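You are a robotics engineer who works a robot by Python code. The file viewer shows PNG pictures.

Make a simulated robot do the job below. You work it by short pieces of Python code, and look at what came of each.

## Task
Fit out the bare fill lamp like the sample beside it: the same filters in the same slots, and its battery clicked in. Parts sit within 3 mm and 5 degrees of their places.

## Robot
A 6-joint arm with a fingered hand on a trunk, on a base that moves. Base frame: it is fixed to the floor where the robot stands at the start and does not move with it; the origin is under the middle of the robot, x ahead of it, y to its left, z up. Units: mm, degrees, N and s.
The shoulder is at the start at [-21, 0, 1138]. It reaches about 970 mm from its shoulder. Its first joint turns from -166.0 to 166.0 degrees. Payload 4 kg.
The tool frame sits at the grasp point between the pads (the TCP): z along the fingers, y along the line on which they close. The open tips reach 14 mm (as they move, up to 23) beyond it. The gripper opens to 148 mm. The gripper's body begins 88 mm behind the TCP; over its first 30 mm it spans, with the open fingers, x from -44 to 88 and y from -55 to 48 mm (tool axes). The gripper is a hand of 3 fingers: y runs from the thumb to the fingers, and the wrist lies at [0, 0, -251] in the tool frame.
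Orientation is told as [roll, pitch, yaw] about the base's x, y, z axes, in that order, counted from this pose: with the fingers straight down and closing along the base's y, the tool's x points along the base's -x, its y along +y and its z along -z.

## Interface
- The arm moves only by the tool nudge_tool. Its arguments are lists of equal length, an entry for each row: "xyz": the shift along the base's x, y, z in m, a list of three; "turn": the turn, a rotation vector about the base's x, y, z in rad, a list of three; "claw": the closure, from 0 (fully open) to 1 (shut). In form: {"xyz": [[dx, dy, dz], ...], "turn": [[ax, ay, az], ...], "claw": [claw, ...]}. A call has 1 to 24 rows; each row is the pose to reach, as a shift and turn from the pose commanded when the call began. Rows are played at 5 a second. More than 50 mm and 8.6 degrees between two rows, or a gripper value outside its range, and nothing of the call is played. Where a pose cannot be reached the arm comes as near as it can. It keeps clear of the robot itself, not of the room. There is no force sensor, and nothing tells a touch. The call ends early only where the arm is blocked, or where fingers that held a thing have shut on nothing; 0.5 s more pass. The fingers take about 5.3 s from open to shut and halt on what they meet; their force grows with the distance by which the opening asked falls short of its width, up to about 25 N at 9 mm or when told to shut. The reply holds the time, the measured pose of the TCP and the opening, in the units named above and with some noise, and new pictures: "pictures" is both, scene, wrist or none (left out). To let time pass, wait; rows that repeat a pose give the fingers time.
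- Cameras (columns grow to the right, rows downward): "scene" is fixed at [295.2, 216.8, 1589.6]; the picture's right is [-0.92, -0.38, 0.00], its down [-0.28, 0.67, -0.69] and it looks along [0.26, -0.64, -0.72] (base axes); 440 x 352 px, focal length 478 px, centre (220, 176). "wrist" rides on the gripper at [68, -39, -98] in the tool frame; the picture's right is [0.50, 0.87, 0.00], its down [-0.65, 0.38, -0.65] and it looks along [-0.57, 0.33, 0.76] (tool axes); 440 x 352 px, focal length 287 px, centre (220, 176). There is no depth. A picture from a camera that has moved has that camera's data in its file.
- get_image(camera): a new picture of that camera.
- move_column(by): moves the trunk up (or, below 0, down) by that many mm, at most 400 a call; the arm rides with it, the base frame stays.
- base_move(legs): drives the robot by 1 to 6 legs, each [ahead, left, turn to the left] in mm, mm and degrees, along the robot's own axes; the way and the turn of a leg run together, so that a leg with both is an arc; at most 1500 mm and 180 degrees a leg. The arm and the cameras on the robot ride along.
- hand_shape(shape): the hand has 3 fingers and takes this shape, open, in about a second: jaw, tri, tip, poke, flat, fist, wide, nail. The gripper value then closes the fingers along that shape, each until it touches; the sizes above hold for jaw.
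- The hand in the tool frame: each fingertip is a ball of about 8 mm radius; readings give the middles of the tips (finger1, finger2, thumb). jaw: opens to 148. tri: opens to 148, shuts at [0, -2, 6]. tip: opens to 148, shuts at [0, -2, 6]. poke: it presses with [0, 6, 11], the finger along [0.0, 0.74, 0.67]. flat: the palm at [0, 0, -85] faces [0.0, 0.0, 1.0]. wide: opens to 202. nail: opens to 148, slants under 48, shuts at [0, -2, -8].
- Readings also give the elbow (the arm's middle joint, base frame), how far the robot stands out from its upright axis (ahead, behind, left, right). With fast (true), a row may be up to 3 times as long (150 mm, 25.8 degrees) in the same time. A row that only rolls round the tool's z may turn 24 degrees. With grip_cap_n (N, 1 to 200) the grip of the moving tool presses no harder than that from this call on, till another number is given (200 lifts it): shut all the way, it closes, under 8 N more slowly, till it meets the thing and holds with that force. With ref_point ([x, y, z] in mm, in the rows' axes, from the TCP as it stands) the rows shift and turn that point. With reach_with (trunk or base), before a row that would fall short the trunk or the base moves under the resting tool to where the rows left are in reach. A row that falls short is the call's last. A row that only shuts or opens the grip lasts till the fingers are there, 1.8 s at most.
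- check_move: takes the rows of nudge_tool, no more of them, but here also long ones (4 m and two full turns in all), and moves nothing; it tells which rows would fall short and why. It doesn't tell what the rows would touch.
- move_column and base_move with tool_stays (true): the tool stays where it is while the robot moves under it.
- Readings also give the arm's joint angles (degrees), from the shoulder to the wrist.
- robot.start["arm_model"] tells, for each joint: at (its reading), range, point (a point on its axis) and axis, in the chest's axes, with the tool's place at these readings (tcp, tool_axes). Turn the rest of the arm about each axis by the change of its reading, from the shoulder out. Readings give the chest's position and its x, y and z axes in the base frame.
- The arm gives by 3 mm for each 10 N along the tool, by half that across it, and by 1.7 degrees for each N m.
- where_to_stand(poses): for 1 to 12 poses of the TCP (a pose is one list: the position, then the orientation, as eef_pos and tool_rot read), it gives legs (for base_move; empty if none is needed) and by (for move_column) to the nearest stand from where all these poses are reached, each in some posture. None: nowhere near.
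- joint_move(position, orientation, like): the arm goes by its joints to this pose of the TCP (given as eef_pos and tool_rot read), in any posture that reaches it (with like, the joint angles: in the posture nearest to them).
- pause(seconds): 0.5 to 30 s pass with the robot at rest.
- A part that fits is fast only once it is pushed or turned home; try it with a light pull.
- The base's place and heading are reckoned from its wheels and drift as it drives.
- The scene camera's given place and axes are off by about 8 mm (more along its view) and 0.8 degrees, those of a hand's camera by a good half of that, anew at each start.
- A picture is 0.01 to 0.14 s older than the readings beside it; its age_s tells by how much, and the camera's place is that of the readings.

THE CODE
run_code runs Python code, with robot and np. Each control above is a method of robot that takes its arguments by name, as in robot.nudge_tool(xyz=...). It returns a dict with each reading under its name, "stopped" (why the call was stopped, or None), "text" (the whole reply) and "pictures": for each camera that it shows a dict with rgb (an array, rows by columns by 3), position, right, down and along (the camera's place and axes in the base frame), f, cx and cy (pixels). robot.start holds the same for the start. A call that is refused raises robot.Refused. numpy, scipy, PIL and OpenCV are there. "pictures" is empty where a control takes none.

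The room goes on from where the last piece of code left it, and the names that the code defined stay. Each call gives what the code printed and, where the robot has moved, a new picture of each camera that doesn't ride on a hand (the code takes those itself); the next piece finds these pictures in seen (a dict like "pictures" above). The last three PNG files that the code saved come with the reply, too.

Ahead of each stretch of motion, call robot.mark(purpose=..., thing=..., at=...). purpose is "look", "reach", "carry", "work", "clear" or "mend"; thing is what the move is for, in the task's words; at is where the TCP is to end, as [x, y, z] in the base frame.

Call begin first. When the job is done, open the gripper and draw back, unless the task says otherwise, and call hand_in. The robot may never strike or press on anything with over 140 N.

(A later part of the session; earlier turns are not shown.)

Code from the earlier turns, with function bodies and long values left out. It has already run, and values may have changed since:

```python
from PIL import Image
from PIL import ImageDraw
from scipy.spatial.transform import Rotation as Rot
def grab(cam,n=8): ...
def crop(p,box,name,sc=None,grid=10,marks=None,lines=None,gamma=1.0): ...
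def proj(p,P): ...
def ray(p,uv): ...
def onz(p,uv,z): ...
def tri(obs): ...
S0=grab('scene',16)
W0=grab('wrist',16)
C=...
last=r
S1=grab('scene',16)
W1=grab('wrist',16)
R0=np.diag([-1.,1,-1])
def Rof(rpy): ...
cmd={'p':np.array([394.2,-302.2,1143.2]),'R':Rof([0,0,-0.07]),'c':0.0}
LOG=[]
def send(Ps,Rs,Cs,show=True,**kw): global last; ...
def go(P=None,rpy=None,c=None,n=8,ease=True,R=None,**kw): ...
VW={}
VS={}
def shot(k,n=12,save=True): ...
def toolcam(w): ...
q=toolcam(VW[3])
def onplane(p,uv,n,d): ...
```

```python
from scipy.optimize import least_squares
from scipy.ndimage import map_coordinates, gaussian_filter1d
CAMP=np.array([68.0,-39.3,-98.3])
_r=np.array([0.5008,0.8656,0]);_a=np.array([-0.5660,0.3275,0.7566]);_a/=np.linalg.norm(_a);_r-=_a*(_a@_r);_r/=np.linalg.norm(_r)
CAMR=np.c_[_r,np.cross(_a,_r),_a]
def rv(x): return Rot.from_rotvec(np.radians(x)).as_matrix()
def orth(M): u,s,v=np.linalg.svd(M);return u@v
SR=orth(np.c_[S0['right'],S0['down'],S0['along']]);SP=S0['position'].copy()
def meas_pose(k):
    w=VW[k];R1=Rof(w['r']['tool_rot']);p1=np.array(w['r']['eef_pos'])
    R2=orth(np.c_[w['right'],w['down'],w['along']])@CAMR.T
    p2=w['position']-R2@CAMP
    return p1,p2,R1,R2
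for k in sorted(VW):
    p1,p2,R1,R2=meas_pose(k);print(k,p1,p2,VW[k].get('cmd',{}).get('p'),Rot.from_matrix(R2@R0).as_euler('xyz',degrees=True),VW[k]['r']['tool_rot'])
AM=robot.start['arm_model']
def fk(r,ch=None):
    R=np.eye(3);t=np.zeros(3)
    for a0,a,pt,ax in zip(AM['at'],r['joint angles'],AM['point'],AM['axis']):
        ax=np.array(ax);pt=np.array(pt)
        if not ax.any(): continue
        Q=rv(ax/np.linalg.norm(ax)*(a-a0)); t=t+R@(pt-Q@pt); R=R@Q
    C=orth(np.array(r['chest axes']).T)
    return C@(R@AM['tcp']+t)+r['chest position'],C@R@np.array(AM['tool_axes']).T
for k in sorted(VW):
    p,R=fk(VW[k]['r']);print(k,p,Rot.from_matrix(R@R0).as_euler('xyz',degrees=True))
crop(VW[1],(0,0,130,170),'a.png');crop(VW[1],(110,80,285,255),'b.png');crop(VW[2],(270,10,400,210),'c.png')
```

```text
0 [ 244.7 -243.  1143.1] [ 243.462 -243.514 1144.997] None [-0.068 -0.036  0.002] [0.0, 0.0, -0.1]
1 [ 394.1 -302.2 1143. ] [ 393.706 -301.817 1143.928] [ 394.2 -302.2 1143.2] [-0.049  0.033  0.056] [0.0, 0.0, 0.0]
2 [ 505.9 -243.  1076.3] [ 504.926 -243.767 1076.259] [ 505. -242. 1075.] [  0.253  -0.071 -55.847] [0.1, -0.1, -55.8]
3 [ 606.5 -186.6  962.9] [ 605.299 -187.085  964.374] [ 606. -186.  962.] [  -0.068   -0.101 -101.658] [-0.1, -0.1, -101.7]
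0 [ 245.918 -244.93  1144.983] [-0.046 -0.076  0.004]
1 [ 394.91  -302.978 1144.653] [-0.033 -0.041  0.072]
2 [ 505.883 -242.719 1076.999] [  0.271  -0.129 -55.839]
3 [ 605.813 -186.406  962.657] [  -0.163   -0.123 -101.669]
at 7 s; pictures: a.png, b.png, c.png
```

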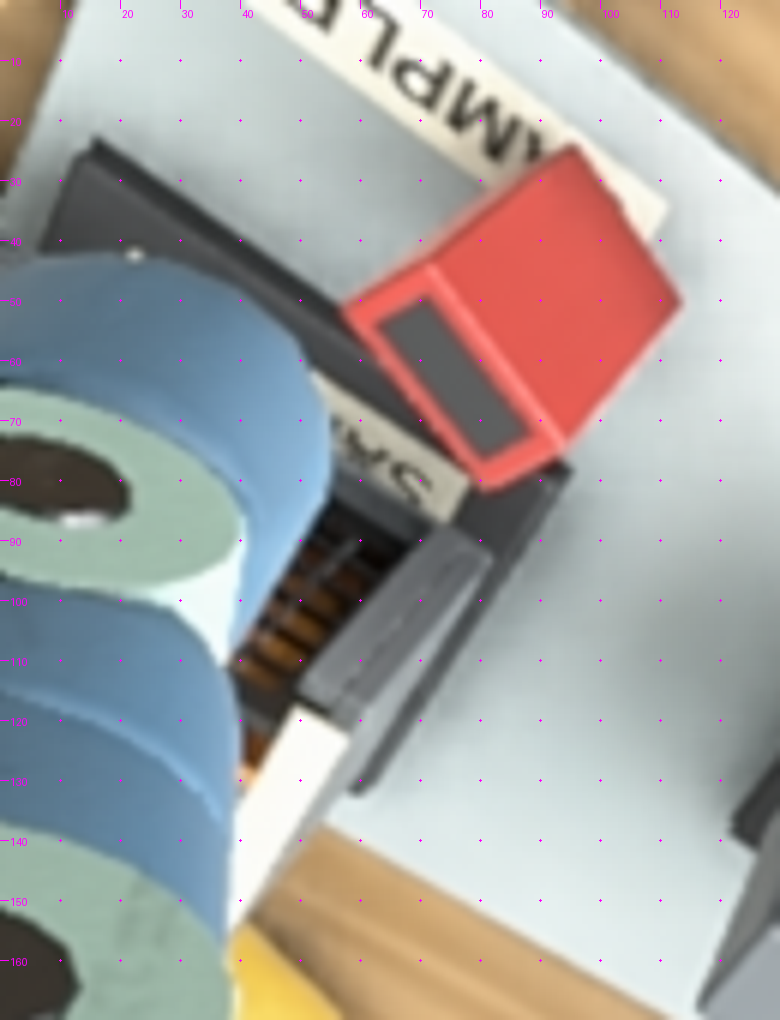

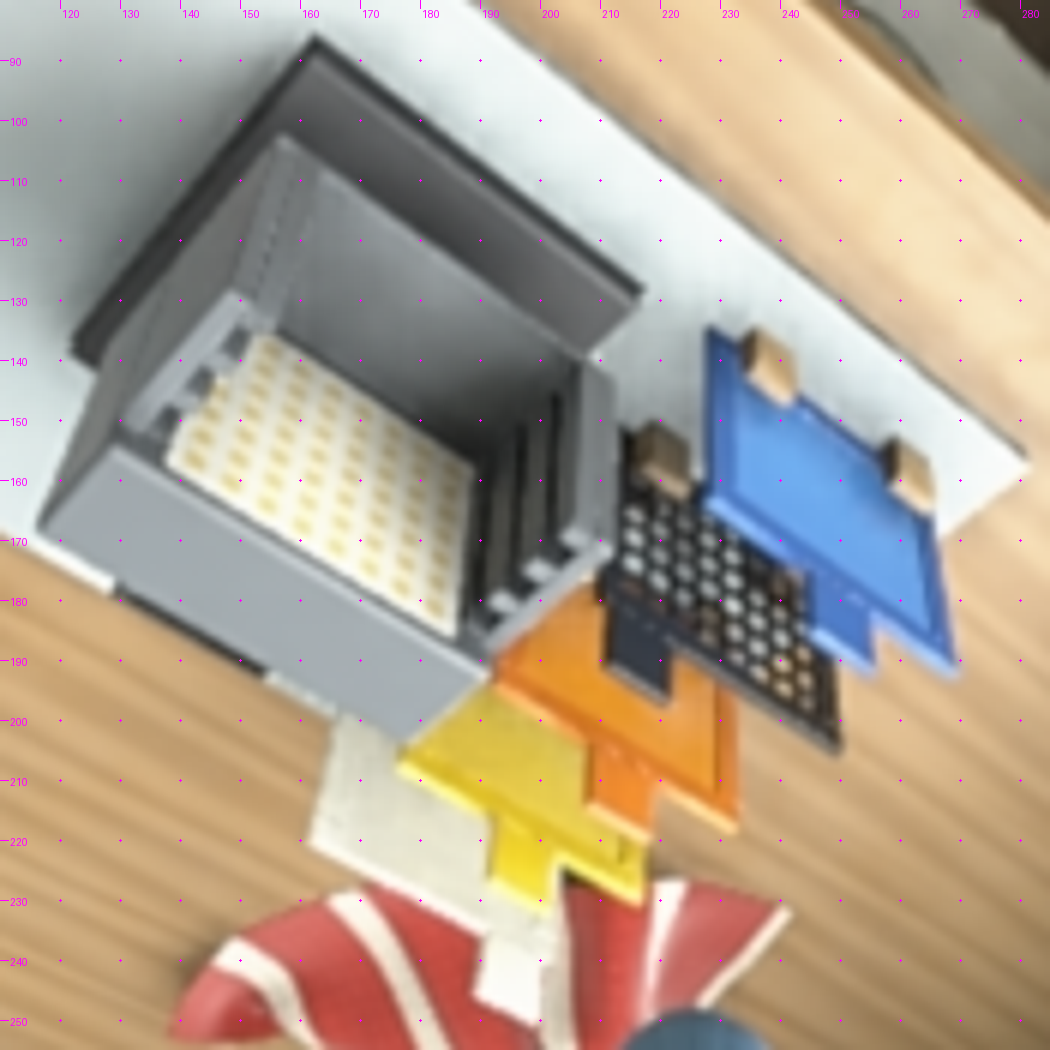

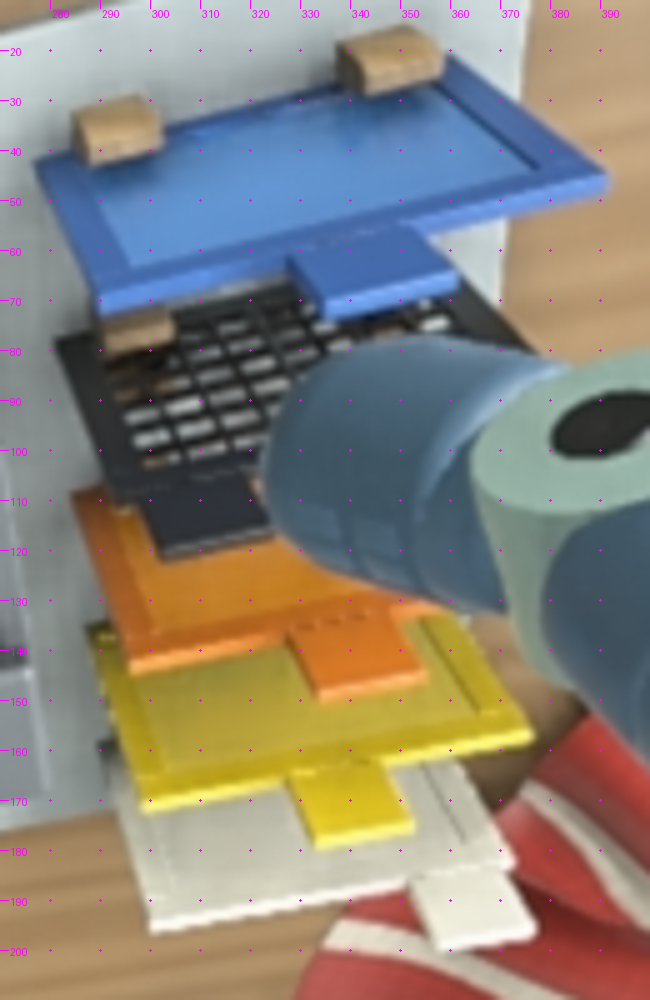

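```python
CAMP=np.array([68.1,-39.6,-98.8])
P={};PR={}
def par(k,v,s): P[k]=float(v);PR[k]=(float(v),s)
def par6(n,v,s):
    for a,b,c in zip(('x','y','z','rx','ry','rz'),v,s): par(n+'.'+a,b,c)
def g6(P,n): return np.array([P[n+'.'+a] for a in('x','y','z')]),np.array([P[n+'.'+a] for a in('rx','ry','rz')])
par6('sc',[0]*6,[8,8,10,.8,.8,.8]);par('sc.f',478,2.0)
par6('wc',[0]*6,[4,4,4,.5,.5,.5]);par('wc.f',287.3,1.5)
POSE={}
def addview(k,sp=0.45,sr=0.08):
    p1,p2,R1,R2=meas_pose(k);POSE[k]=(0.65*p1+0.35*p2,orth(R1+2*R2));par6('v%s'%k,[0]*6,[sp]*3+[sr]*3)
for k in(1,2,3): addview(k)
addview(0);par6('v0',[0]*6,[3,3,.5,.08,.08,.4])
par('z0',814,20)
for n,v in dict(Lx=596.5,Ly=-280,Lyaw=-12,hw=52.5,bd=34,zt=122,zb=35,zr=114,rl=45,wi=48.5,ri=41.5,ba0=-52,ba1=50,bhw=57,bh=8,led0=42,led1=114,ledw=42,
   bay1=58,bayw=23,bayz=100,fw=47.5,fh=81,ft=2,tw=12,th=105,tt=1.6,to=33,Bx=503,By=-423,Byaw=-30,Bt=10,Bw=19,Bh=90).items(): par(n,v,10)
par('ft',2,.5);par('tt',1.6,.5)
FIL={'blue':(571.7,-145.4,0),'black':(615,-155,-1),'orange':(658,-164,0),'yellow':(701,-173.5,0),'white':(744,-183,1)}
for n,(x,y,s) in FIL.items(): par(n+'.x',x,10);par(n+'.y',y,10);par(n+'.yaw',-12,2);par(n+'.lean',0,1.5)
def toolpose(P,k):
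    t,r=g6(P,'v%s'%k);return POSE[k][0]+t,rv(r)@POSE[k][1]
def cam(P,v):
    c,k=v
    if c=='s':
        t,r=g6(P,'sc');R=rv(r)@SR;pos=SP+t;f=P['sc.f'];rgb=VS[k]['rgb']
    else:
        p,Rt=toolpose(P,k);t,r=g6(P,'wc');R=Rt@rv(r)@CAMR;pos=p+Rt@(CAMP+t);f=P['wc.f'];rgb=VW[k]['rgb']
    return dict(position=pos,right=R[:,0],down=R[:,1],along=R[:,2],R=R,f=f,cx=220.,cy=176.,rgb=rgb)
STATE={}  # (obj,view) -> ('held',name) | ('free',name) | None
def frame(P,o,k):
    st=STATE.get((o,k))
    if st:
        t,r=g6(P,st[1])
        if st[0]=='held':
            p,R=toolpose(P,k); H=R@np.array([[0,1,0],[1,0,0],[0,0,-1.]])  # object a,b,z axes in tool
            Q=H@rv(r); return Q,p+H@t-Q@np.array(st[2])
        if st[0]=='lamp':
            R,p=frame(P,'lamp',k); return R@rv(r),p+R@t
    if o=='lamp': return rv([0,0,P['Lyaw']]),np.array([P['Lx'],P['Ly'],P['z0']])
    if o=='samp': return rv([0,0,P['Syaw']]),np.array([P['Sx'],P['Sy'],P['z0']])
    if o=='bat': return rv([0,0,P['Byaw']]),np.array([P['Bx'],P['By'],P['z0']])
    return rv([0,0,P[o+'.yaw']])@rv([0,P[o+'.lean'],0]),np.array([P[o+'.x'],P[o+'.y'],P['z0']])
def boxes(P):
    g=P;B={}
    B['body']=('lamp',(0,-g['hw'],g['zb']),(g['bd'],g['hw'],g['zt']))
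    B['base']=('lamp',(g['ba0'],-g['bhw'],0),(g['ba1'],g['bhw'],g['bh']))
    B['w-']=('lamp',(-g['rl'],-g['hw'],g['zb']),(0,-g['wi'],g['zr']))
    B['w+']=('lamp',(-g['rl'],g['wi'],g['zb']),(0,g['hw'],g['zr']))
    B['r-']=('lamp',(-g['rl'],-g['wi'],g['zb']),(0,-g['ri'],g['zr']))
    B['r+']=('lamp',(-g['rl'],g['ri'],g['zb']),(0,g['wi'],g['zr']))
    B['floor']=('lamp',(-g['rl'],-g['hw'],g['zb']),(0,g['hw'],g['zb']+4))
    B['led']=('lamp',(-.6,-g['ledw'],g['led0']),(0,g['ledw'],g['led1']))
    B['bay']=('lamp',(g['bd'],-g['bayw'],50),(g['bay1'],g['bayw'],g['bayz']))
    B['bat']=('bat',(-g['Bt'],-g['Bw'],0),(g['Bt'],g['Bw'],g['Bh']))
    for n,(x,y,s) in FIL.items():
        B[n]=(n,(-g['ft'],-g['fw'],0),(g['ft'],g['fw'],g['fh']))
        B[n+'T']=(n,(-g['tt'],s*g['to']-g['tw'],g['fh']),(g['tt'],s*g['to']+g['tw'],g['th']))
    for f in EXTRA: f(g,B)
    return {k:(o,np.array(a,float),np.array(b,float)) for k,(o,a,b) in B.items()}
EXTRA=[]
def projn(c,X):
    d=(X-c['position'])@c['R'];return np.c_[220+c['f']*d[:,0]/d[:,2],176+c['f']*d[:,1]/d[:,2]]
PT={'base f+':('base',(0,1,0)),'base f-':('base',(0,0,0)),'top b-':('body',(1,0,1)),'top f-':('body',(0,0,1)),'top f+':('body',(0,1,1)),'top b+':('body',(1,1,1)),
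'rail f+':('w+',(0,1,1)),'rail f-':('w-',(0,0,1)),'bluebot+':('blue',(0,1,0)),'batbot':('bat',(0,1,0)),'bay-':('bay',(1,0,1)),'bay+':('bay',(1,1,1)),'railb+':('w+',(0,1,0)),'railb-':('w-',(0,0,0)),
'bt00':('bat',(0,0,1)),'bt01':('bat',(0,1,1)),'bt10':('bat',(1,0,1)),'bt11':('bat',(1,1,1)),'bb00':('bat',(0,0,0)),'led--':('led',(0,0,0)),'led-+':('led',(0,0,1)),'led++':('led',(0,1,1)),'base b-':('base',(1,0,0))}
for a,n in dict(blue='blue',bk='black',ye='yellow',wh='white',**{'or':'orange'}).items():
    for s,f in(('-',0),('+',1)): PT[a+s]=(n,(.5,f,1));PT[a+'tab'+s]=(n+'T',(.5,f,1))
O={('s',0):{k:v[0] for k,v in C.items()},('w',0):{k:v[1] for k,v in C.items()}}
O[('s',0)].update({'bay-':(154.7,184),'bay+':(139,198),'railb+':(175,253.7),'bt00':(251.7,169),'bt01':(236.3,175.5),'bt10':(246,163.5),'bt11':(230.3,169.5),'bb00':(249.7,198),'led-+':(185.7,184.7),'led--':(187.3,208.5)})
O[('w',1)]={'base f-':(162.3,85.7),'base f+':(217.7,128),'base b-':(121.5,138),'top b-':(116,168),'top f-':(129,154),'top f+':(191.7,192.7),'top b+':(178,204),'rail f-':(149,128),'rail f+':(212,171.7),'railb-':(157,102.3),
'blue-':(227.5,163.5),'blue+':(269.7,192.3),'bk+':(250,205.3),'or+':(233,218.5),'ye-':(176.3,207.7),'ye+':(217,230.5),'wh-':(161.7,220.3),'bktab-':(210.7,191.3),'bktab+':(221.5,197.3),
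'bt00':(71.7,43.3),'bt01':(94.7,74.7),'bt10':(56.7,51.3),'bt11':(81,82),'bb00':(95.7,23.7),'batbot':(113.7,50.3),'led-+':(137.5,157.3),'led++':(185.7,186.5),'bay-':(128.3,179),'bay+':(154,193)}
O[('w',2)]={'top f-':(176.3,162.5),'top f+':(276.5,143.3),'top b+':(280,169),'top b-':(186,186.3),'base f-':(168.3,72.7),'base f+':(258.5,50),'rail f-':(161,123),'rail f+':(269.7,99),
'blue-':(289.7,71.3),'blue+':(391.7,46),'bluetab-':(335,72.5),'bluetab+':(361.3,66.3),'bktab-':(302.5,121),'or-':(296,143.7),'ortab-':(333.7,149.3),'ortab+':(355.3,145),'ye-':(298.3,171.3),'ye+':(376.7,157),'wh-':(300,195.7),'wh+':(372.7,182.5),'whtab-':(358,199.5),'whtab+':(377.3,196.3),
'led-+':(187.3,159.3),'led++':(263.7,143.7),'led--':(191,125),'bay-':(218,185),'bay+':(253.7,177.7)}
O[('w',3)]={'top f-':(145.3,270),'top b-':(183.7,281.3),'bktab+':(241,99.5),'bktab-':(221,131),'or+':(378.7,14.5),'ortab+':(344,90.3),'ye+':(431.3,58),'yetab+':(398.3,126.3),'blue-':(152.7,84),'railb+':(157.7,94.3),'led-+':(150.7,259)}
def ptobs(v,box,fr,uv,w=1/0.7):
    return (v,box,np.array([fr,fr],float),np.array([uv,uv],float),np.eye(2),np.array([w,w]))
POBS=[ptobs(v,*PT[k],uv) for v in O for k,uv in O[v].items() if k in PT]
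XRES=[]
def resid(P,OBS,split=False):
    B=boxes(P);cs={};fs={};out=[]
    for v,b,fr,uv,n,w in OBS:
        if v not in cs: cs[v]=cam(P,v)
        o,lo,hi=B[b]
        key=(o,v[1] if (o,v[1]) in STATE else None)
        if key not in fs: fs[key]=frame(P,o,v[1])
        R,t=fs[key]
        out.append(((projn(cs[v],(lo+fr*(hi-lo))@R.T+t)-uv)*n).sum(1)*w)
    return out if split else np.concatenate(out)
def solve(OBS,keys=None,extra=True,rob=1.5):
    keys=list(P) if keys is None else keys
    m=np.array([PR[k][0] for k in keys]);s=np.array([PR[k][1] for k in keys])
    W=np.concatenate([o[5] for o in OBS])
    def f(x):
        Q=dict(P);Q.update(zip(keys,x));r=resid(Q,OBS);px=r/W
        r=r/np.sqrt(np.sqrt(1+(px/0.4)**2))
        return np.r_[r,(x-m)/s,np.concatenate([np.zeros(0)]+[e(Q) for e in XRES]) if extra else []]
    x=np.array([P[k] for k in keys])
    for it in range(6):
        r=f(x);J=np.array([(f(x+1e-3*e)-r)/1e-3 for e in np.eye(len(x))]).T
        dx=np.linalg.lstsq(J,-r,rcond=None)[0];a=1
        while (f(x+a*dx)**2).sum()>(r**2).sum() and a>.01:a/=2
        x=x+a*dx
        if np.abs(a*dx).max()<0.02:break
    P.update(zip(keys,x));sd=np.sqrt(np.diag(np.linalg.inv(J.T@J)))
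    px=resid(P,OBS)/W;print('n',len(px),'median px',np.median(np.abs(px)).round(3),'rms',px.std().round(3))
    return dict(zip(keys,sd))
def showp(sd,f=lambda k:True): print(', '.join('%s=%.2f(%.2f)'%(k,P[k],sd[k]) for k in sd if f(k)))
sd=solve(POBS);sd=solve(POBS);showp(sd)
```

```text
n 258 median px 0.199 rms 0.801
n 258 median px 0.199 rms 0.376
sc.x=-7.36(5.20), sc.y=5.63(4.95), sc.z=2.06(6.22), sc.rx=-0.37(0.31), sc.ry=0.13(0.33), sc.rz=0.46(0.32), sc.f=477.38(1.90), wc.x=-1.95(1.51), wc.y=-3.38(1.49), wc.z=0.33(3.72), wc.rx=-0.45(0.17), wc.ry=0.27(0.15), wc.rz=0.49(0.30), wc.f=286.79(1.12), v1.x=0.18(0.43), v1.y=-0.16(0.43), v1.z=0.22(0.42), v1.rx=0.00(0.08), v1.ry=-0.05(0.07), v1.rz=-0.02(0.07), v2.x=-0.12(0.39), v2.y=0.43(0.39), v2.z=-0.25(0.41), v2.rx=0.04(0.07), v2.ry=0.03(0.07), v2.rz=0.04(0.07), v3.x=-0.08(0.43), v3.y=-0.24(0.43), v3.z=0.01(0.43), v3.rx=0.00(0.08), v3.ry=-0.01(0.08), v3.rz=-0.02(0.08), v0.x=0.65(1.45), v0.y=0.40(1.59), v0.z=0.02(0.48), v0.rx=0.01(0.08), v0.ry=-0.00(0.07), v0.rz=-0.08(0.20), z0=812.89(4.30), Lx=596.90(0.79), Ly=-284.31(0.75), Lyaw=-12.55(0.35), hw=53.74(0.38), bd=34.36(0.75), zt=119.17(1.50), zb=37.55(1.95), zr=112.00(1.60), rl=46.71(0.63), wi=48.50(10.00), ri=41.50(10.00), ba0=-55.08(0.87), ba1=70.38(2.71), bhw=57.32(0.55), bh=8.00(10.00), led0=45.36(1.96), led1=116.00(1.58), ledw=41.36(0.51), bay1=62.91(1.44), bayw=22.99(0.54), bayz=93.97(1.95), fw=47.90(0.35), fh=77.89(1.39), ft=2.05(0.49), tw=11.64(0.19), th=102.18(1.43), tt=1.60(0.50), to=31.77(0.68), Bx=512.71(1.43), By=-429.99(1.12), Byaw=-36.29(1.77), Bt=10.21(0.68), Bw=19.51(0.63), Bh=88.30(1.80), blue.x=569.64(1.68), blue.y=-147.62(1.12), blue.yaw=-12.00(0.52), blue.lean=1.80(0.83), black.x=615.80(2.56), black.y=-157.73(1.35), black.yaw=-11.95(0.80), black.lean=-0.05(1.40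), orange.x=659.36(2.09), orange.y=-167.02(1.22), orange.yaw=-12.04(0.60), orange.lean=0.32(1.09), yellow.x=703.76(2.24), yellow.y=-176.70(1.33), yellow.yaw=-12.27(0.63), yellow.lean=-0.05(1.20), white.x=747.74(2.59), white.y=-186.49(1.52), white.yaw=-12.04(0.84), white.lean=0.42(1.36)
at 7 s; pictures: none, as the robot has not moved
```

```python
def finger_pts(tip):
    tip=np.array(tip,float)
    return tip
AZ=[np.radians(a) for a in(30,150,270)]
def finger_chain(tip,i):
    e=np.array([np.cos(AZ[i]),np.sin(AZ[i]),0]);tip=np.array(tip,float)
    b=e*35+[0,0,-96];d=tip-b;L=np.linalg.norm(d);d/=L
    l1,l2=58.,56.;a=min((l1**2-l2**2+L*L)/(2*L),l1);h=np.sqrt(max(l1**2-a*a,0))
    n=e-d*(d@e);n/=np.linalg.norm(n)
    return b,b+d*a+n*h,tip
def hand_spheres(P,k):
    p,R=toolpose(P,k);S=[]
    for i,t in enumerate(VW[k]['r']['fingertips']):
        b,m,t=finger_chain(t,i)
        for a in np.linspace(0,1,12): S.append((*(p+R@(b+(m-b)*a)),13));S.append((*(p+R@(m+(t-m)*a)),12))
    return np.array(S)
def body_spheres(P,k):
    p,R=toolpose(P,k)
    S=[(*(p+R@np.array(c)),r) for c,r in[((0,0,-110),56),((0,0,-160),45),((0,0,-200),50),((0,0,-251),65),((72,-42,-106),22),((50,-29,-110),16)]]
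    w=p+R@[0,0,-251];e=np.array(VW[k]['r']['elbow'])
    S+=[(*(w+(e-w)*a),70) for a in np.linspace(0,1,8)]
    return np.array(S)
def visible(P,B,v,c,X):
    o=c['position'];D=X-o;L=np.linalg.norm(D,axis=1);D=D/L[:,None];ok=np.ones(len(X),bool)
    for b,(ob,lo,hi) in B.items():
        R,t=frame(P,ob,v[1]);oo=(o-t)@R;dd=D@R
        t1=(lo+.05-oo)/dd;t2=(hi-.05-oo)/dd;tn=np.minimum(t1,t2).max(1);tf=np.maximum(t1,t2).min(1)
        ok&=~((tn<tf)&(tn<L-0.05)&(tn>0))
    S=hand_spheres(P,v[1])
    if v[0]=='s':S=np.r_[S,body_spheres(P,v[1])]
    for s in S:
        q=s[:3]-o;a=D@q;ok&=~((q@q-a*a<s[3]**2)&(a<L+3)&(a>0))
    return ok
def edge_search(img,uv,n,rng):
    s=np.arange(-rng-1,rng+1.01,0.1);t=np.array([-n[1],n[0]])
    pts=uv+s[:,None,None]*n+np.array([-1,0,1.])[None,:,None]*t-0.5
    pr=np.stack([map_coordinates(img[...,ch],[pts[...,1],pts[...,0]],order=3,prefilter=False,mode='nearest').mean(1) for ch in range(3)],1)
    d=np.gradient(pr,0.1,axis=0);y=d@[.3,.59,.11];g=np.sqrt(y*y+0.25*((d-y[:,None])**2).sum(1))
    m=np.abs(s)<=rng;i=np.argmax(g*m*np.exp(-0.5*(s/rng)**2))
    while 0<i<len(s)-1 and max(g[i-1],g[i+1])>g[i]: i+=1 if g[i+1]>g[i-1] else -1
    if abs(s[i])>rng: return None
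    return s[i],g[i]
SKIP=lambda b,ax,f:(b in('r-','r+') and not(ax==2 and f[0]==0 and f[1]==(1 if b=='r-' else 0))) or (b=='floor' and not(ax==1 and f[0]==0 and f[2]==0)) or (b=='bay' and f[2]==0) or (b.endswith('T') and f[2]==0) or (b in('w-','w+') and ax!=0 and (f[0]==1 or f[1]==(1 if b=='w-' else 0)))
def edge_obs(v,rng=1.5,only=None,step=2.5,sig=0.35,gmin=6):
    B=boxes(P);c=cam(P,v);cand=[]
    for b,(ob,lo,hi) in B.items():
        R,t=frame(P,ob,v[1]);oc=(c['position']-t)@R
        for ax in range(3):
            i,j=[a for a in range(3) if a!=ax]
            for fi in(0,1):
                for fj in(0,1):
                    f=[None]*3;f[i]=fi;f[j]=fj
                    if SKIP(b,ax,f):continue
                    vi=oc[i]>hi[i] if fi else oc[i]<lo[i];vj=oc[j]>hi[j] if fj else oc[j]<lo[j]
                    if not(vi or vj):continue
                    e=np.zeros((2,3));e[:,i]=fi;e[:,j]=fj;e[1,ax]=1
                    X=(lo+e*(hi-lo))@R.T+t
                    if ((X-c['position'])@c['along']).min()<20:continue
                    u=projn(c,X);L=np.linalg.norm(u[1]-u[0])
                    if L<3.8:continue
                    m=max(1,int((L-4)/step)+1);a=np.linspace(2/L,1-2/L,m) if m>1 else np.array([.5])
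                    fr=e[0]+a[:,None]*(e[1]-e[0]);X=(lo+fr*(hi-lo))@R.T+t;uv=projn(c,X)
                    ok=visible(P,B,v,c,X)&(uv[:,0]>3)&(uv[:,0]<437)&(uv[:,1]>3)&(uv[:,1]<349)
                    d=(u[1]-u[0])/L
                    if ok.any():cand.append((b,fr[ok],uv[ok],np.array([-d[1],d[0]]),vi!=vj))
    out=[]
    for q,(b,fr,uv,n,sil) in enumerate(cand):
        if not sil or (only and not only(b)):continue
        oth=[x[2] for z,x in enumerate(cand) if z!=q and abs(x[3]@n)>.8 and x[4] and x[0]!=b]
        oth=np.concatenate(oth) if oth else np.zeros((1,2))
        F=[];U_=[]
        for f,u in zip(fr,uv):
            if np.linalg.norm(oth-u,axis=1).min()<2.5:continue
            r=edge_search(c['rgb'],u,n,rng)
            if r and r[1]>gmin:F.append(f);U_.append(u+n*r[0])
        if F: out.append((v,b,np.array(F),np.array(U_),np.tile(n,(len(F),1)),np.ones(len(F))/np.sqrt((0.6*sig)**2+(0.5*sig)**2*len(F))))
    return out
par('rho',8.8,.6);par('dl',0,1.5)
TIPOBS={}
def tipc(P,k,i):
    b,m,t=finger_chain(VW[k]['r']['fingertips'][i],i);d=(t-m)/np.linalg.norm(t-m);p,R=toolpose(P,k)
    return p+R@(t+d*P['dl']),R@d
def tip_obs(v,rng=3,which=(0,1,2)):
    c=cam(P,v)
    for i in which:
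        X,d=tipc(P,v[1],i);r=X-c['position'];L=np.linalg.norm(r);r/=L;e1=d-r*(r@d);e1/=np.linalg.norm(e1);e2=np.cross(r,e1);pts=[]
        for a in np.radians(np.arange(-90,91,12)):
            e=e1*np.cos(a)+e2*np.sin(a);u=projn(c,np.array([X+e*P['rho'],X+e*(P['rho']+1)]));n=u[1]-u[0];n/=np.linalg.norm(n)
            if not(4<u[0][0]<436 and 4<u[0][1]<348):continue
            im=c['rgb'];q=edge_search(im,u[0],n,rng)
            if q and q[1]>5:pts.append(u[0]+n*q[0])
        if len(pts)>5:TIPOBS[(v,i)]=np.array(pts)
def tipres(P,raw=False):
    out=[]
    for (v,i),pts in TIPOBS.items():
        c=cam(P,v);X,d=tipc(P,v[1],i);q=X-c['position']
        D=np.c_[(pts-[220,176])/c['f'],np.ones(len(pts))]@c['R'].T;D/=np.linalg.norm(D,axis=1)[:,None]
        e=np.sqrt(q@q-(D@q)**2)-P['rho']
        out.append(e if raw else e/(1+(e/.5)**2)**.25/(0.8 if v[0]=='w' else 1.2))
    return out if raw else np.concatenate(out)
XRES[:]=[tipres]
def overlay(v,box,name,OB=(),gamma=.8,only=None):
    c=cam(P,v);B=boxes(P);crop(c,box,name,gamma=gamma,grid=20 if box[2]-box[0]>200 else 10);im=Image.open(name);d=ImageDraw.Draw(im);sc=im.size[0]/(box[2]-box[0])
    for b,(ob,lo,hi) in B.items():
        if only and not only(b):continue
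        R,t=frame(P,ob,v[1]);F=[]
        for ax in range(3):
            i,j=[a for a in range(3) if a!=ax]
            for fi in(0,1):
                for fj in(0,1):
                    m=int(abs(hi-lo)[ax]*1.0)+2;e=np.zeros((m,3));e[:,i]=fi;e[:,j]=fj;e[:,ax]=np.linspace(0,1,m);F.append(e)
        X=(lo+np.concatenate(F)*(hi-lo))@R.T+t;X=X[visible(P,B,v,c,X)]
        for u in (projn(c,X)-box[:2])*sc: d.rectangle([u[0]-.5,u[1]-.5,u[0]+.5,u[1]+.5],fill=(0,255,0))
    for pts in [o[3] for o in OB if o[0]==v]+[q for (vv,i),q in TIPOBS.items() if vv==v]:
        for u in (pts-box[:2])*sc: d.ellipse([u[0]-1.5,u[1]-1.5,u[0]+1.5,u[1]+1.5],fill=(255,0,0))
    im.save(name)
P['wi']=49.5
VIEWS=[('s',0),('w',0),('w',1),('w',2),('w',3)]
for rng,tr in((1.8,6),(1.3,3),(1.0,2)):
    EO=sum([edge_obs(v,rng) for v in VIEWS],[])
    for k in(1,2,3):tip_obs(('w',k),tr)
    tip_obs(('s',0),tr/1.5,(1,));tip_obs(('s',1),tr/1.5,(0,1));tip_obs(('s',3),tr/1.5)
    sd=solve(EO+[o[:5]+(o[5]*.4,) for o in POBS])
showp(sd)
print([(k,e.mean().round(2),e.std().round(2)) for k,e in zip(TIPOBS,tipres(P,True))])
overlay(('w',3),(0,0,440,352),'a.png',EO);overlay(('w',2),(150,0,400,240),'b.png',EO);overlay(('s',0),(40,150,350,340),'c.png',EO)
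```

```text
n 2553 median px 0.184 rms 0.446
n 2524 median px 0.167 rms 0.367
n 2510 median px 0.161 rms 0.322
sc.x=-7.18(1.61), sc.y=4.61(2.28), sc.z=-3.69(2.56), sc.rx=-0.39(0.09), sc.ry=-0.18(0.08), sc.rz=0.29(0.11), sc.f=477.62(1.74), wc.x=-2.07(0.29), wc.y=-2.15(0.27), wc.z=1.16(0.48), wc.rx=-0.46(0.06), wc.ry=0.30(0.06), wc.rz=0.73(0.10), wc.f=288.04(0.54), v1.x=0.52(0.37), v1.y=-0.34(0.38), v1.z=0.14(0.35), v1.rx=0.00(0.06), v1.ry=-0.10(0.06), v1.rz=-0.03(0.05), v2.x=-0.46(0.31), v2.y=0.80(0.32), v2.z=-0.27(0.31), v2.rx=0.04(0.06), v2.ry=0.04(0.06), v2.rz=0.03(0.06), v3.x=-0.06(0.37), v3.y=-0.33(0.37), v3.z=0.19(0.34), v3.rx=0.03(0.06), v3.ry=-0.00(0.07), v3.rz=0.01(0.05), v0.x=2.56(0.68), v0.y=-0.25(0.76), v0.z=-0.04(0.41), v0.rx=0.06(0.07), v0.ry=0.02(0.06), v0.rz=-0.07(0.09), z0=811.97(0.84), Lx=596.96(0.41), Ly=-283.84(0.38), Lyaw=-12.55(0.13), hw=54.17(0.15), bd=34.72(0.20), zt=119.93(0.43), zb=39.61(0.38), zr=112.70(0.43), rl=45.73(0.21), wi=48.43(0.22), ri=41.58(0.25), ba0=-54.25(0.24), ba1=70.83(0.67), bhw=57.26(0.21), bh=6.99(0.77), led0=46.83(0.45), led1=116.34(0.46), ledw=40.69(0.16), bay1=63.92(0.32), bayw=23.05(0.21), bayz=93.65(0.48), fw=47.48(0.13), fh=78.69(0.39), ft=1.75(0.08), tw=11.53(0.06), th=102.80(0.43), tt=1.75(0.06), to=31.91(0.15), Bx=514.33(0.59), By=-428.37(0.59), Byaw=-34.75(0.97), Bt=10.47(0.32), Bw=19.05(0.17), Bh=88.50(0.96), blue.x=570.48(0.47), blue.y=-147.60(0.38), blue.yaw=-12.62(0.17), blue.lean=1.94(0.13), black.x=614.92(0.51), black.y=-157.58(0.41), black.yaw=-12.72(0.18), black.lean=1.28(0.16), orange.x=659.98(0.58), orange.y=-167.75(0.42), orange.yaw=-12.58(0.22), orange.lean=0.45(0.18), yellow.x=704.70(0.72), yellow.y=-177.80(0.48), yellow.yaw=-12.39(0.25), yellow.lean=-0.19(0.28), white.x=745.47(0.89), white.y=-186.61(0.54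), white.yaw=-12.29(0.32), white.lean=1.99(0.42), rho=9.03(0.14), dl=-2.69(0.39)
[((('w', 1), 0), np.float64(-0.26), np.float64(0.25)), ((('w', 1), 1), np.float64(0.3), np.float64(0.23)), ((('w', 1), 2), np.float64(0.02), np.float64(0.15)), ((('w', 2), 0), np.float64(0.24), np.float64(0.3)), ((('w', 2), 1), np.float64(-0.06), np.float64(0.15)), ((('w', 2), 2), np.float64(0.03), np.float64(0.46)), ((('w', 3), 0), np.float64(-0.16), np.float64(0.42)), ((('w', 3), 1), np.float64(-0.36), np.float64(0.45)), ((('w', 3), 2), np.float64(0.24), np.float64(0.23)), ((('s', 0), 1), np.float64(-0.04), np.float64(0.55)), ((('s', 1), 0), np.float64(0.13), np.float64(0.6)), ((('s', 1), 1), np.float64(0.5), np.float64(0.95)), ((('s', 3), 0), np.float64(-0.09), np.float64(0.19)), ((('s', 3), 1), np.float64(-1.22), np.float64(0.64)), ((('s', 3), 2), np.float64(-0.3), np.float64(0.67))]
at 7 s; pictures: a.png, b.png, c.png
```

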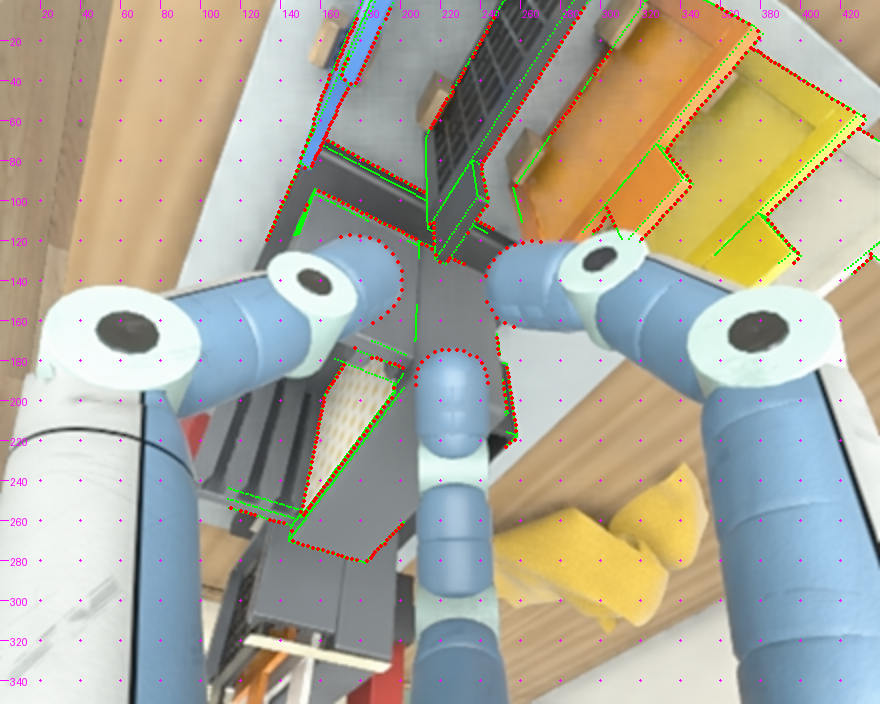

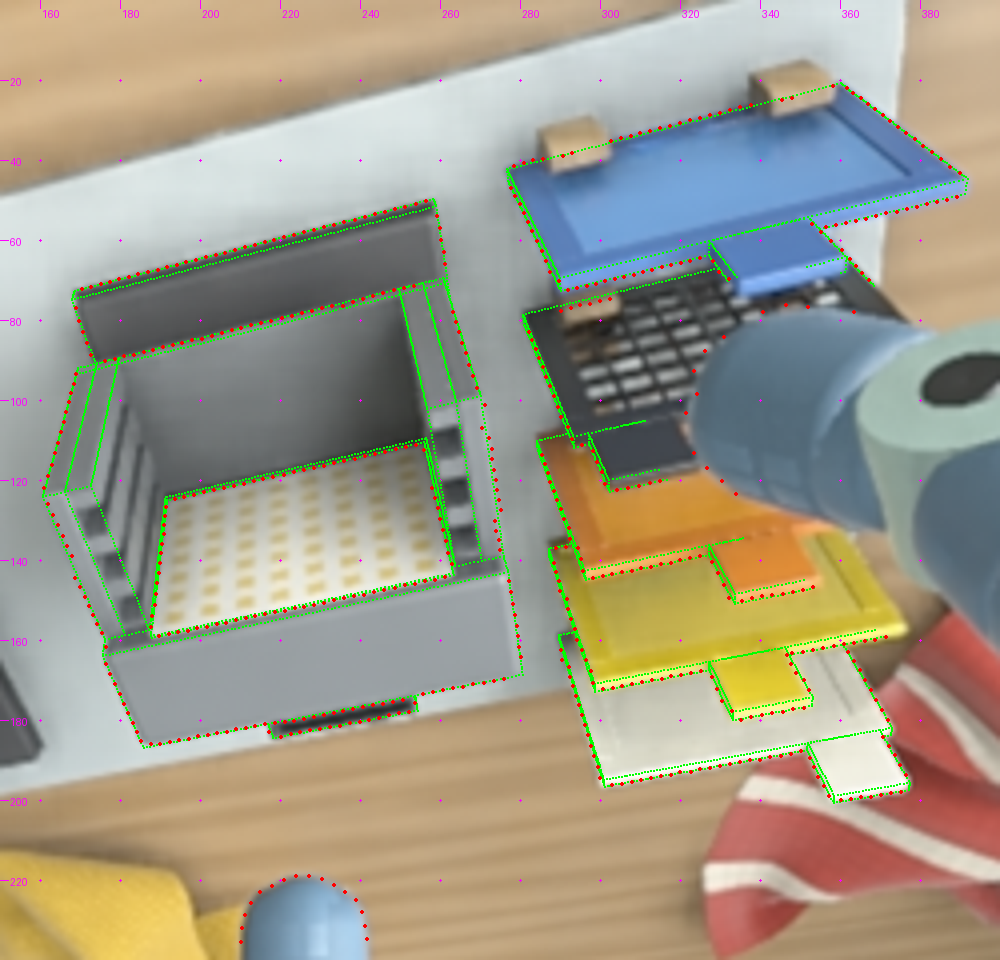

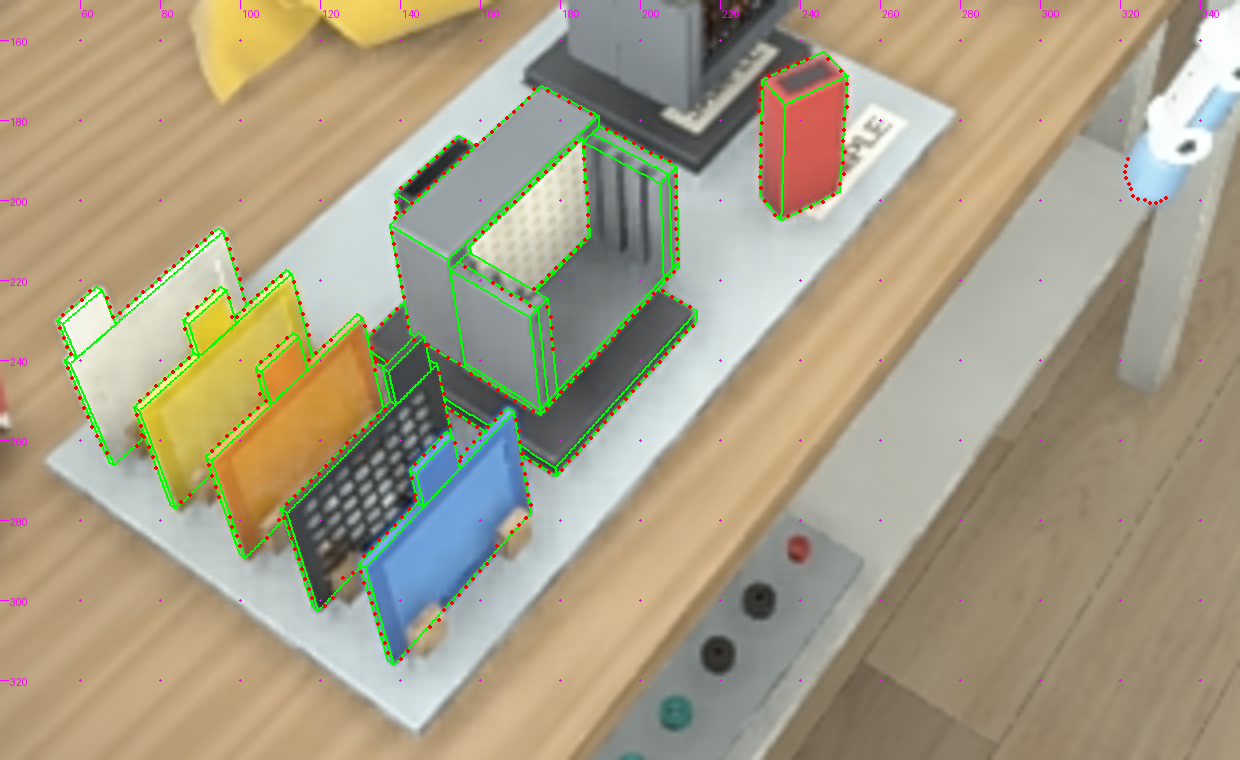

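```python
def rect(v,obj,fix,val,r1,r2,name=None,sc=12,gamma=.7,step=5):
    c=cam(P,v);R,t=frame(P,obj,v[1]);i,j=[a for a in range(3) if a!=fix]
    A,Bb=np.meshgrid(np.arange(r1[0],r1[1],1/sc),np.arange(r2[1],r2[0],-1/sc))
    X=np.zeros(A.shape+(3,));X[...,fix]=val;X[...,i]=A;X[...,j]=Bb
    uv=projn(c,X.reshape(-1,3)@R.T+t)-.5
    im=np.stack([map_coordinates(c['rgb'][...,ch],[uv[:,1],uv[:,0]],order=3).reshape(A.shape) for ch in range(3)],-1)
    I=Image.fromarray((255*(np.clip(im,0,255)/255)**gamma).astype(np.uint8));d=ImageDraw.Draw(I)
    for a in range(int(np.ceil(r1[0]/step))*step,int(r1[1]),step):
        d.text(((a-r1[0])*sc+1,0),str(a),fill=(255,0,255))
        for b in range(int(np.ceil(r2[0]/step))*step,int(r2[1]),step):
            x,y=(a-r1[0])*sc,(r2[1]-b)*sc;d.ellipse([x-1,y-1,x+1,y+1],fill=(255,0,255));d.text((0,y-4),str(b),fill=(255,0,255))
    if name:I.save(name)
    return I
def hcat(Is,name):
    W=sum(i.size[0]+6 for i in Is);H=max(i.size[1] for i in Is);o=Image.new('RGB',(W,H));x=0
    for i in Is:o.paste(i,(x,0));x+=i.size[0]+6
    o.save(name)
hcat([rect(('w',3),'lamp',1,-41.6,(-52,5),(45,125),sc=10),rect(('s',0),'lamp',1,-41.6,(-52,5),(35,125),sc=10)],'a.png')
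hcat([rect(v,'lamp',2,P['zr'],(-52,5),(-60,60),sc=8) for v in(('w',3),('w',2),('w',1))],'b.png')
c2=cam(P,('w',2));cs=cam(P,('s',0));RL,tL=frame(P,'lamp',0)
for n,a,b in[('s white tab+',(198.7,130.3),(109.3,227.8)),('s white tab-',(206.3,124.7),(89,230.7)),('s or tab-',(220.3,119.7),(58,227.3)),('s or tab+',(213.5,125.3),(77.7,224.3)),('s bat b+',(180.7,114.3),(116.7,258.7)),('s bat b-',(191.7,106),(90.3,262.3)),('s bat f-',(199.3,109.3),(83.3,254.7)),('s bat f+',(188.5,118),(110.3,250.7))]:
    X,e=tri([(cs,a),(c2,b)]);print(n,(X-tL)@RL,e)
crop(VW[2],(25,160,145,270),'c.png')
```

```text
s white tab+ [  51.59  -151.835  146.652] [array([-0.1,  0.5]), array([-0.6,  0.6])]
s white tab- [  51.456 -177.822  144.872] [array([-0.,  0.]), array([-0.1,  0. ])]
s or tab- [  39.702 -211.805  141.65 ] [array([ 0.2, -0.2]), array([ 0.6, -0.2])]
s or tab+ [  39.257 -185.966  143.383] [array([-0.1,  0.1]), array([-0.2,  0.1])]
s bat b+ [ 119.971 -178.866  139.668] [array([-0.1,  0.1]), array([-0.2,  0.1])]
s bat b- [ 120.278 -218.07   137.929] [array([ 0.2, -0.2]), array([ 0.5, -0.3])]
s bat f- [  95.38  -212.227  143.273] [array([ 0., -0.]), array([ 0.1, -0. ])]
s bat f+ [  94.284 -173.153  145.21 ] [array([-0.1,  0.2]), array([-0.3,  0.2])]
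at 7 s; pictures: a.png, b.png, c.png
```

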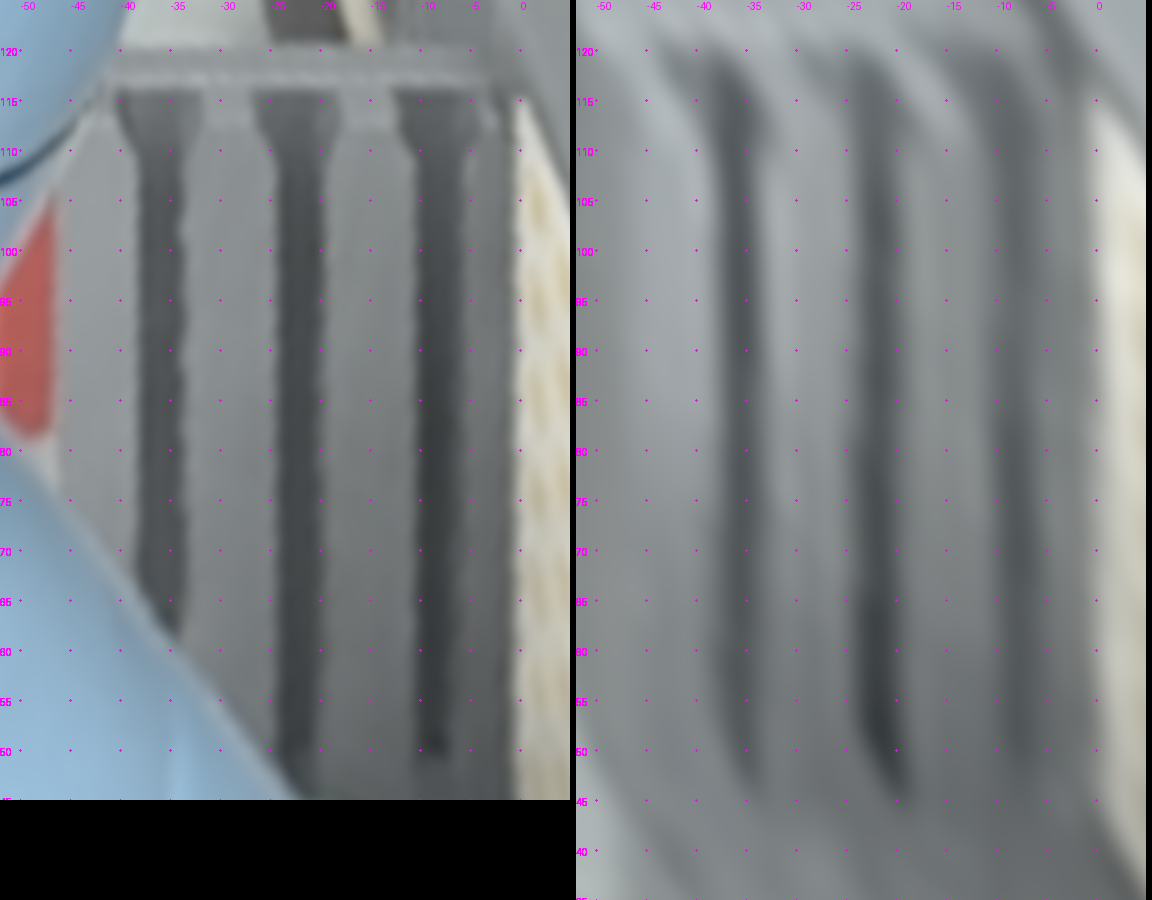

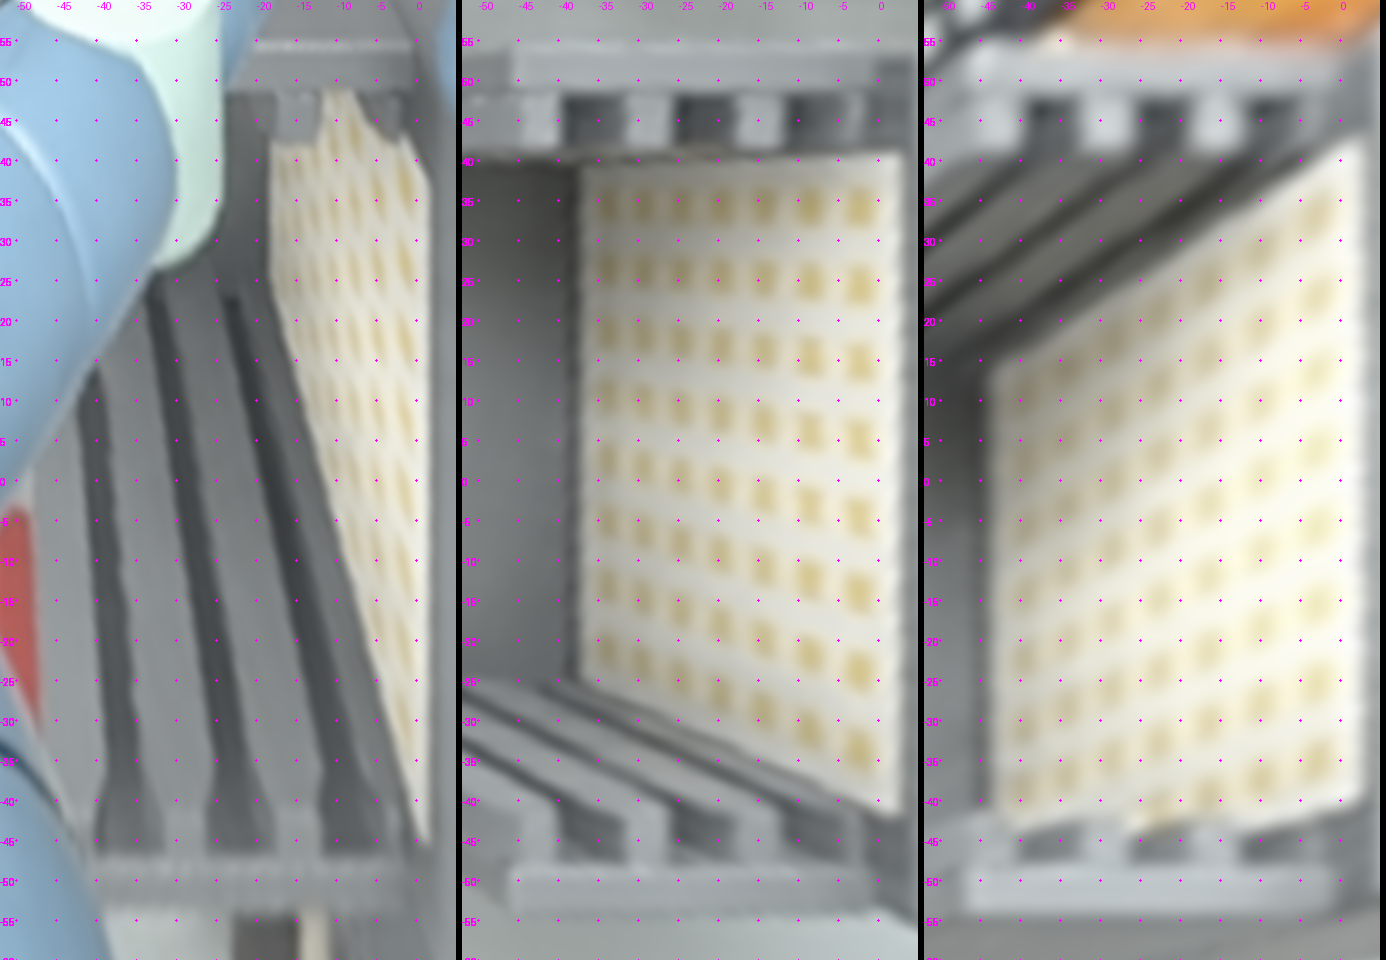

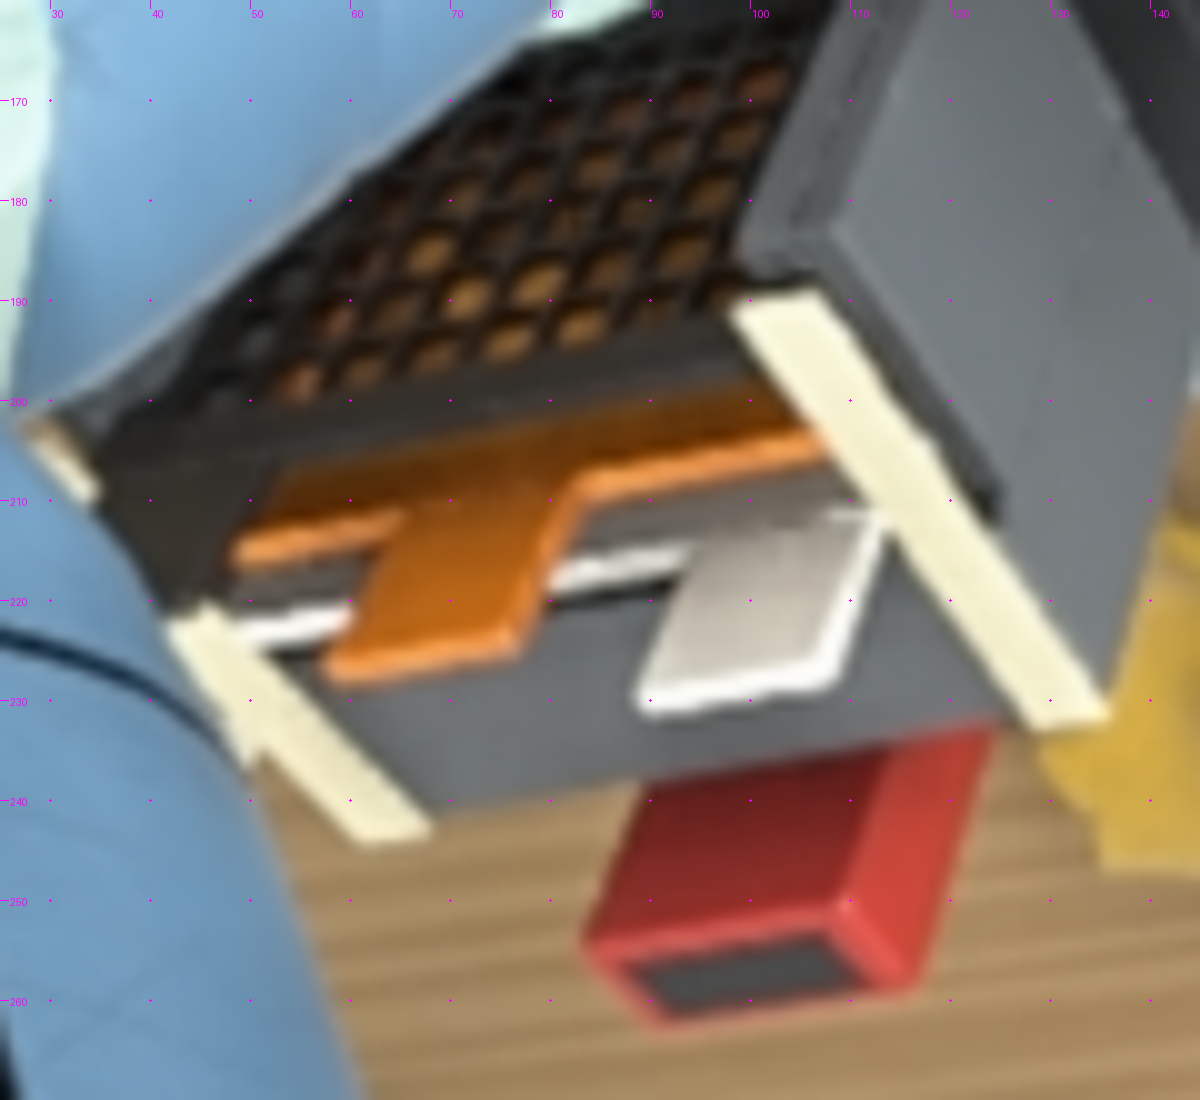

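```python
p3,R3=toolpose(P,3);print(p3,Rot.from_matrix(R3@R0).as_euler('xyz',degrees=True))
c3=cam(P,('w',3));q=dict(c3);q['position']=R3.T@(c3['position']-p3)
for k in('right','down','along'):q[k]=R3.T@c3[k]
for uv in[(157.3,141),(63.7,166)]: print(onplane(q,uv,[1,0,0],8.))
n1=np.array([.5,-.866,0]);J=[]
for uv in[(300,129.5),(379,165.5)]: X=onplane(q,uv,n1,8.)-8*n1;J.append(X);print(X,np.hypot(*X[:2]))
def grasp_pose(n,depth=8):
    R,t=frame(P,n,-1);c=t+R@[0,FIL[n][2]*P['to'],P['th']-depth];yaw=P['Lyaw']-90;Rt=Rof([0,0,yaw])
    return c-Rt@[0,-4.3,5],yaw
G,yaw=grasp_pose('black');print(G,yaw)
def clear_of(G,Rt,chain,box):
    o,lo,hi=boxes(P)[box];R,t=frame(P,o,-1);X=np.concatenate([np.linspace(a,b,20) for a,b in zip(chain[:-1],chain[1:])])@Rt.T+G;X=(X-t)@R
    return np.linalg.norm(np.maximum(0,np.maximum(lo-X,X-hi)),axis=1).min()
ch=[np.array([-15,8,5.])]+[j*[-1,1,1] for j in J]+[np.array([-30,17,-96.])]
print(clear_of(G,Rof([0,0,yaw]),ch,'body'))
```

```text
[ 606.114 -187.157  963.429] [  -0.082   -0.066 -101.665]
[  8.    -32.712 -15.493]
[  8.    -53.181 -41.344]
[ 29.242  16.883 -10.403] 33.76549447113185
[ 41.856  24.166 -40.055] 48.33137492109767
[ 614.161 -190.113  911.75 ] -102.54620694548333
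7.060687296474431
at 7 s; pictures: none, as the robot has not moved
```

```python
RL,tL=frame(P,'lamp',-1);Uh,Vh=RL[:,0],RL[:,1]
def grasp_pose(n,depth=8,tilt=0,yo=-4.3):
    R,t=frame(P,n,-1);c=t+R@[0,FIL[n][2]*P['to'],P['th']-depth];Rt=rv(-tilt*Uh)@Rof([0,0,P['Lyaw']-90])
    return c-Rt@[0,yo,5],Rt
G,RG=grasp_pose('black',8,6);print(G,clear_of(G,RG,ch,'body'))
off=np.array([0,-0.6,1.0])
Gc=G-off;p0=cmd['p'];Rc=cmd['R'];dr=Rot.from_matrix(RG@Rc.T).as_rotvec(degrees=True)
sx=[.3,.7,1,1,1,1,1];sz=[.1,.28,.5,.7,.86,.96,1]
Ps=[np.r_[(p0+(Gc-p0)*a)[:2],p0[2]+(Gc[2]-p0[2])*b] for a,b in zip(sx,sz)]
robot.mark(purpose='reach',thing='black grid filter',at=G.tolist())
send(Ps,[rv(dr*a)@Rc for a in sx],[.82,.84,.84,.84,.84,.84,.84])
shot(4);addview(4)
overlay(('w',4),(120,60,320,220),'a.png');overlay(('s',4),(100,190,200,290),'b.png')
```

```text
[ 614.274 -189.603  911.722] 11.010949981238328
cmd [ 614.274 -189.003  910.722] [   0.      -6.    -102.546] 0.84
clock: 8.8
eef_pos: [613.9, -189.6, 912.6]
tool_rot: [0.0, -5.9, -102.4]
opening: 23.5
shape: jaw
fingertips: [[17.1, 9.9, 6.0], [-17.0, 10.1, 6.1], [-0.4, -19.9, 5.8]]
joint angles: [12.2, 31.2, 0.0, 104.1, -7.1, 38.3, 5.9]
elbow: [383.9, -106.5, 1410.4]
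joints allow a turn about the tool's z of: [160.0, -180.0]
trunk travel left (down, up): [-286.0, 30.0]
robot x, y, heading: [148.4, -57.8, -0.2]
stands out: [522.0, 269.0, 361.0, 260.0]
chest position: [98.8, -59.1, 1141.9]
chest axes: [[0.9929, 0.0012, -0.1187], [-0.0012, 1.0, -0.0001], [0.1187, 0.0002, 0.9929]]
at 9 s; pictures: scene, w.png, a.png, b.png
```

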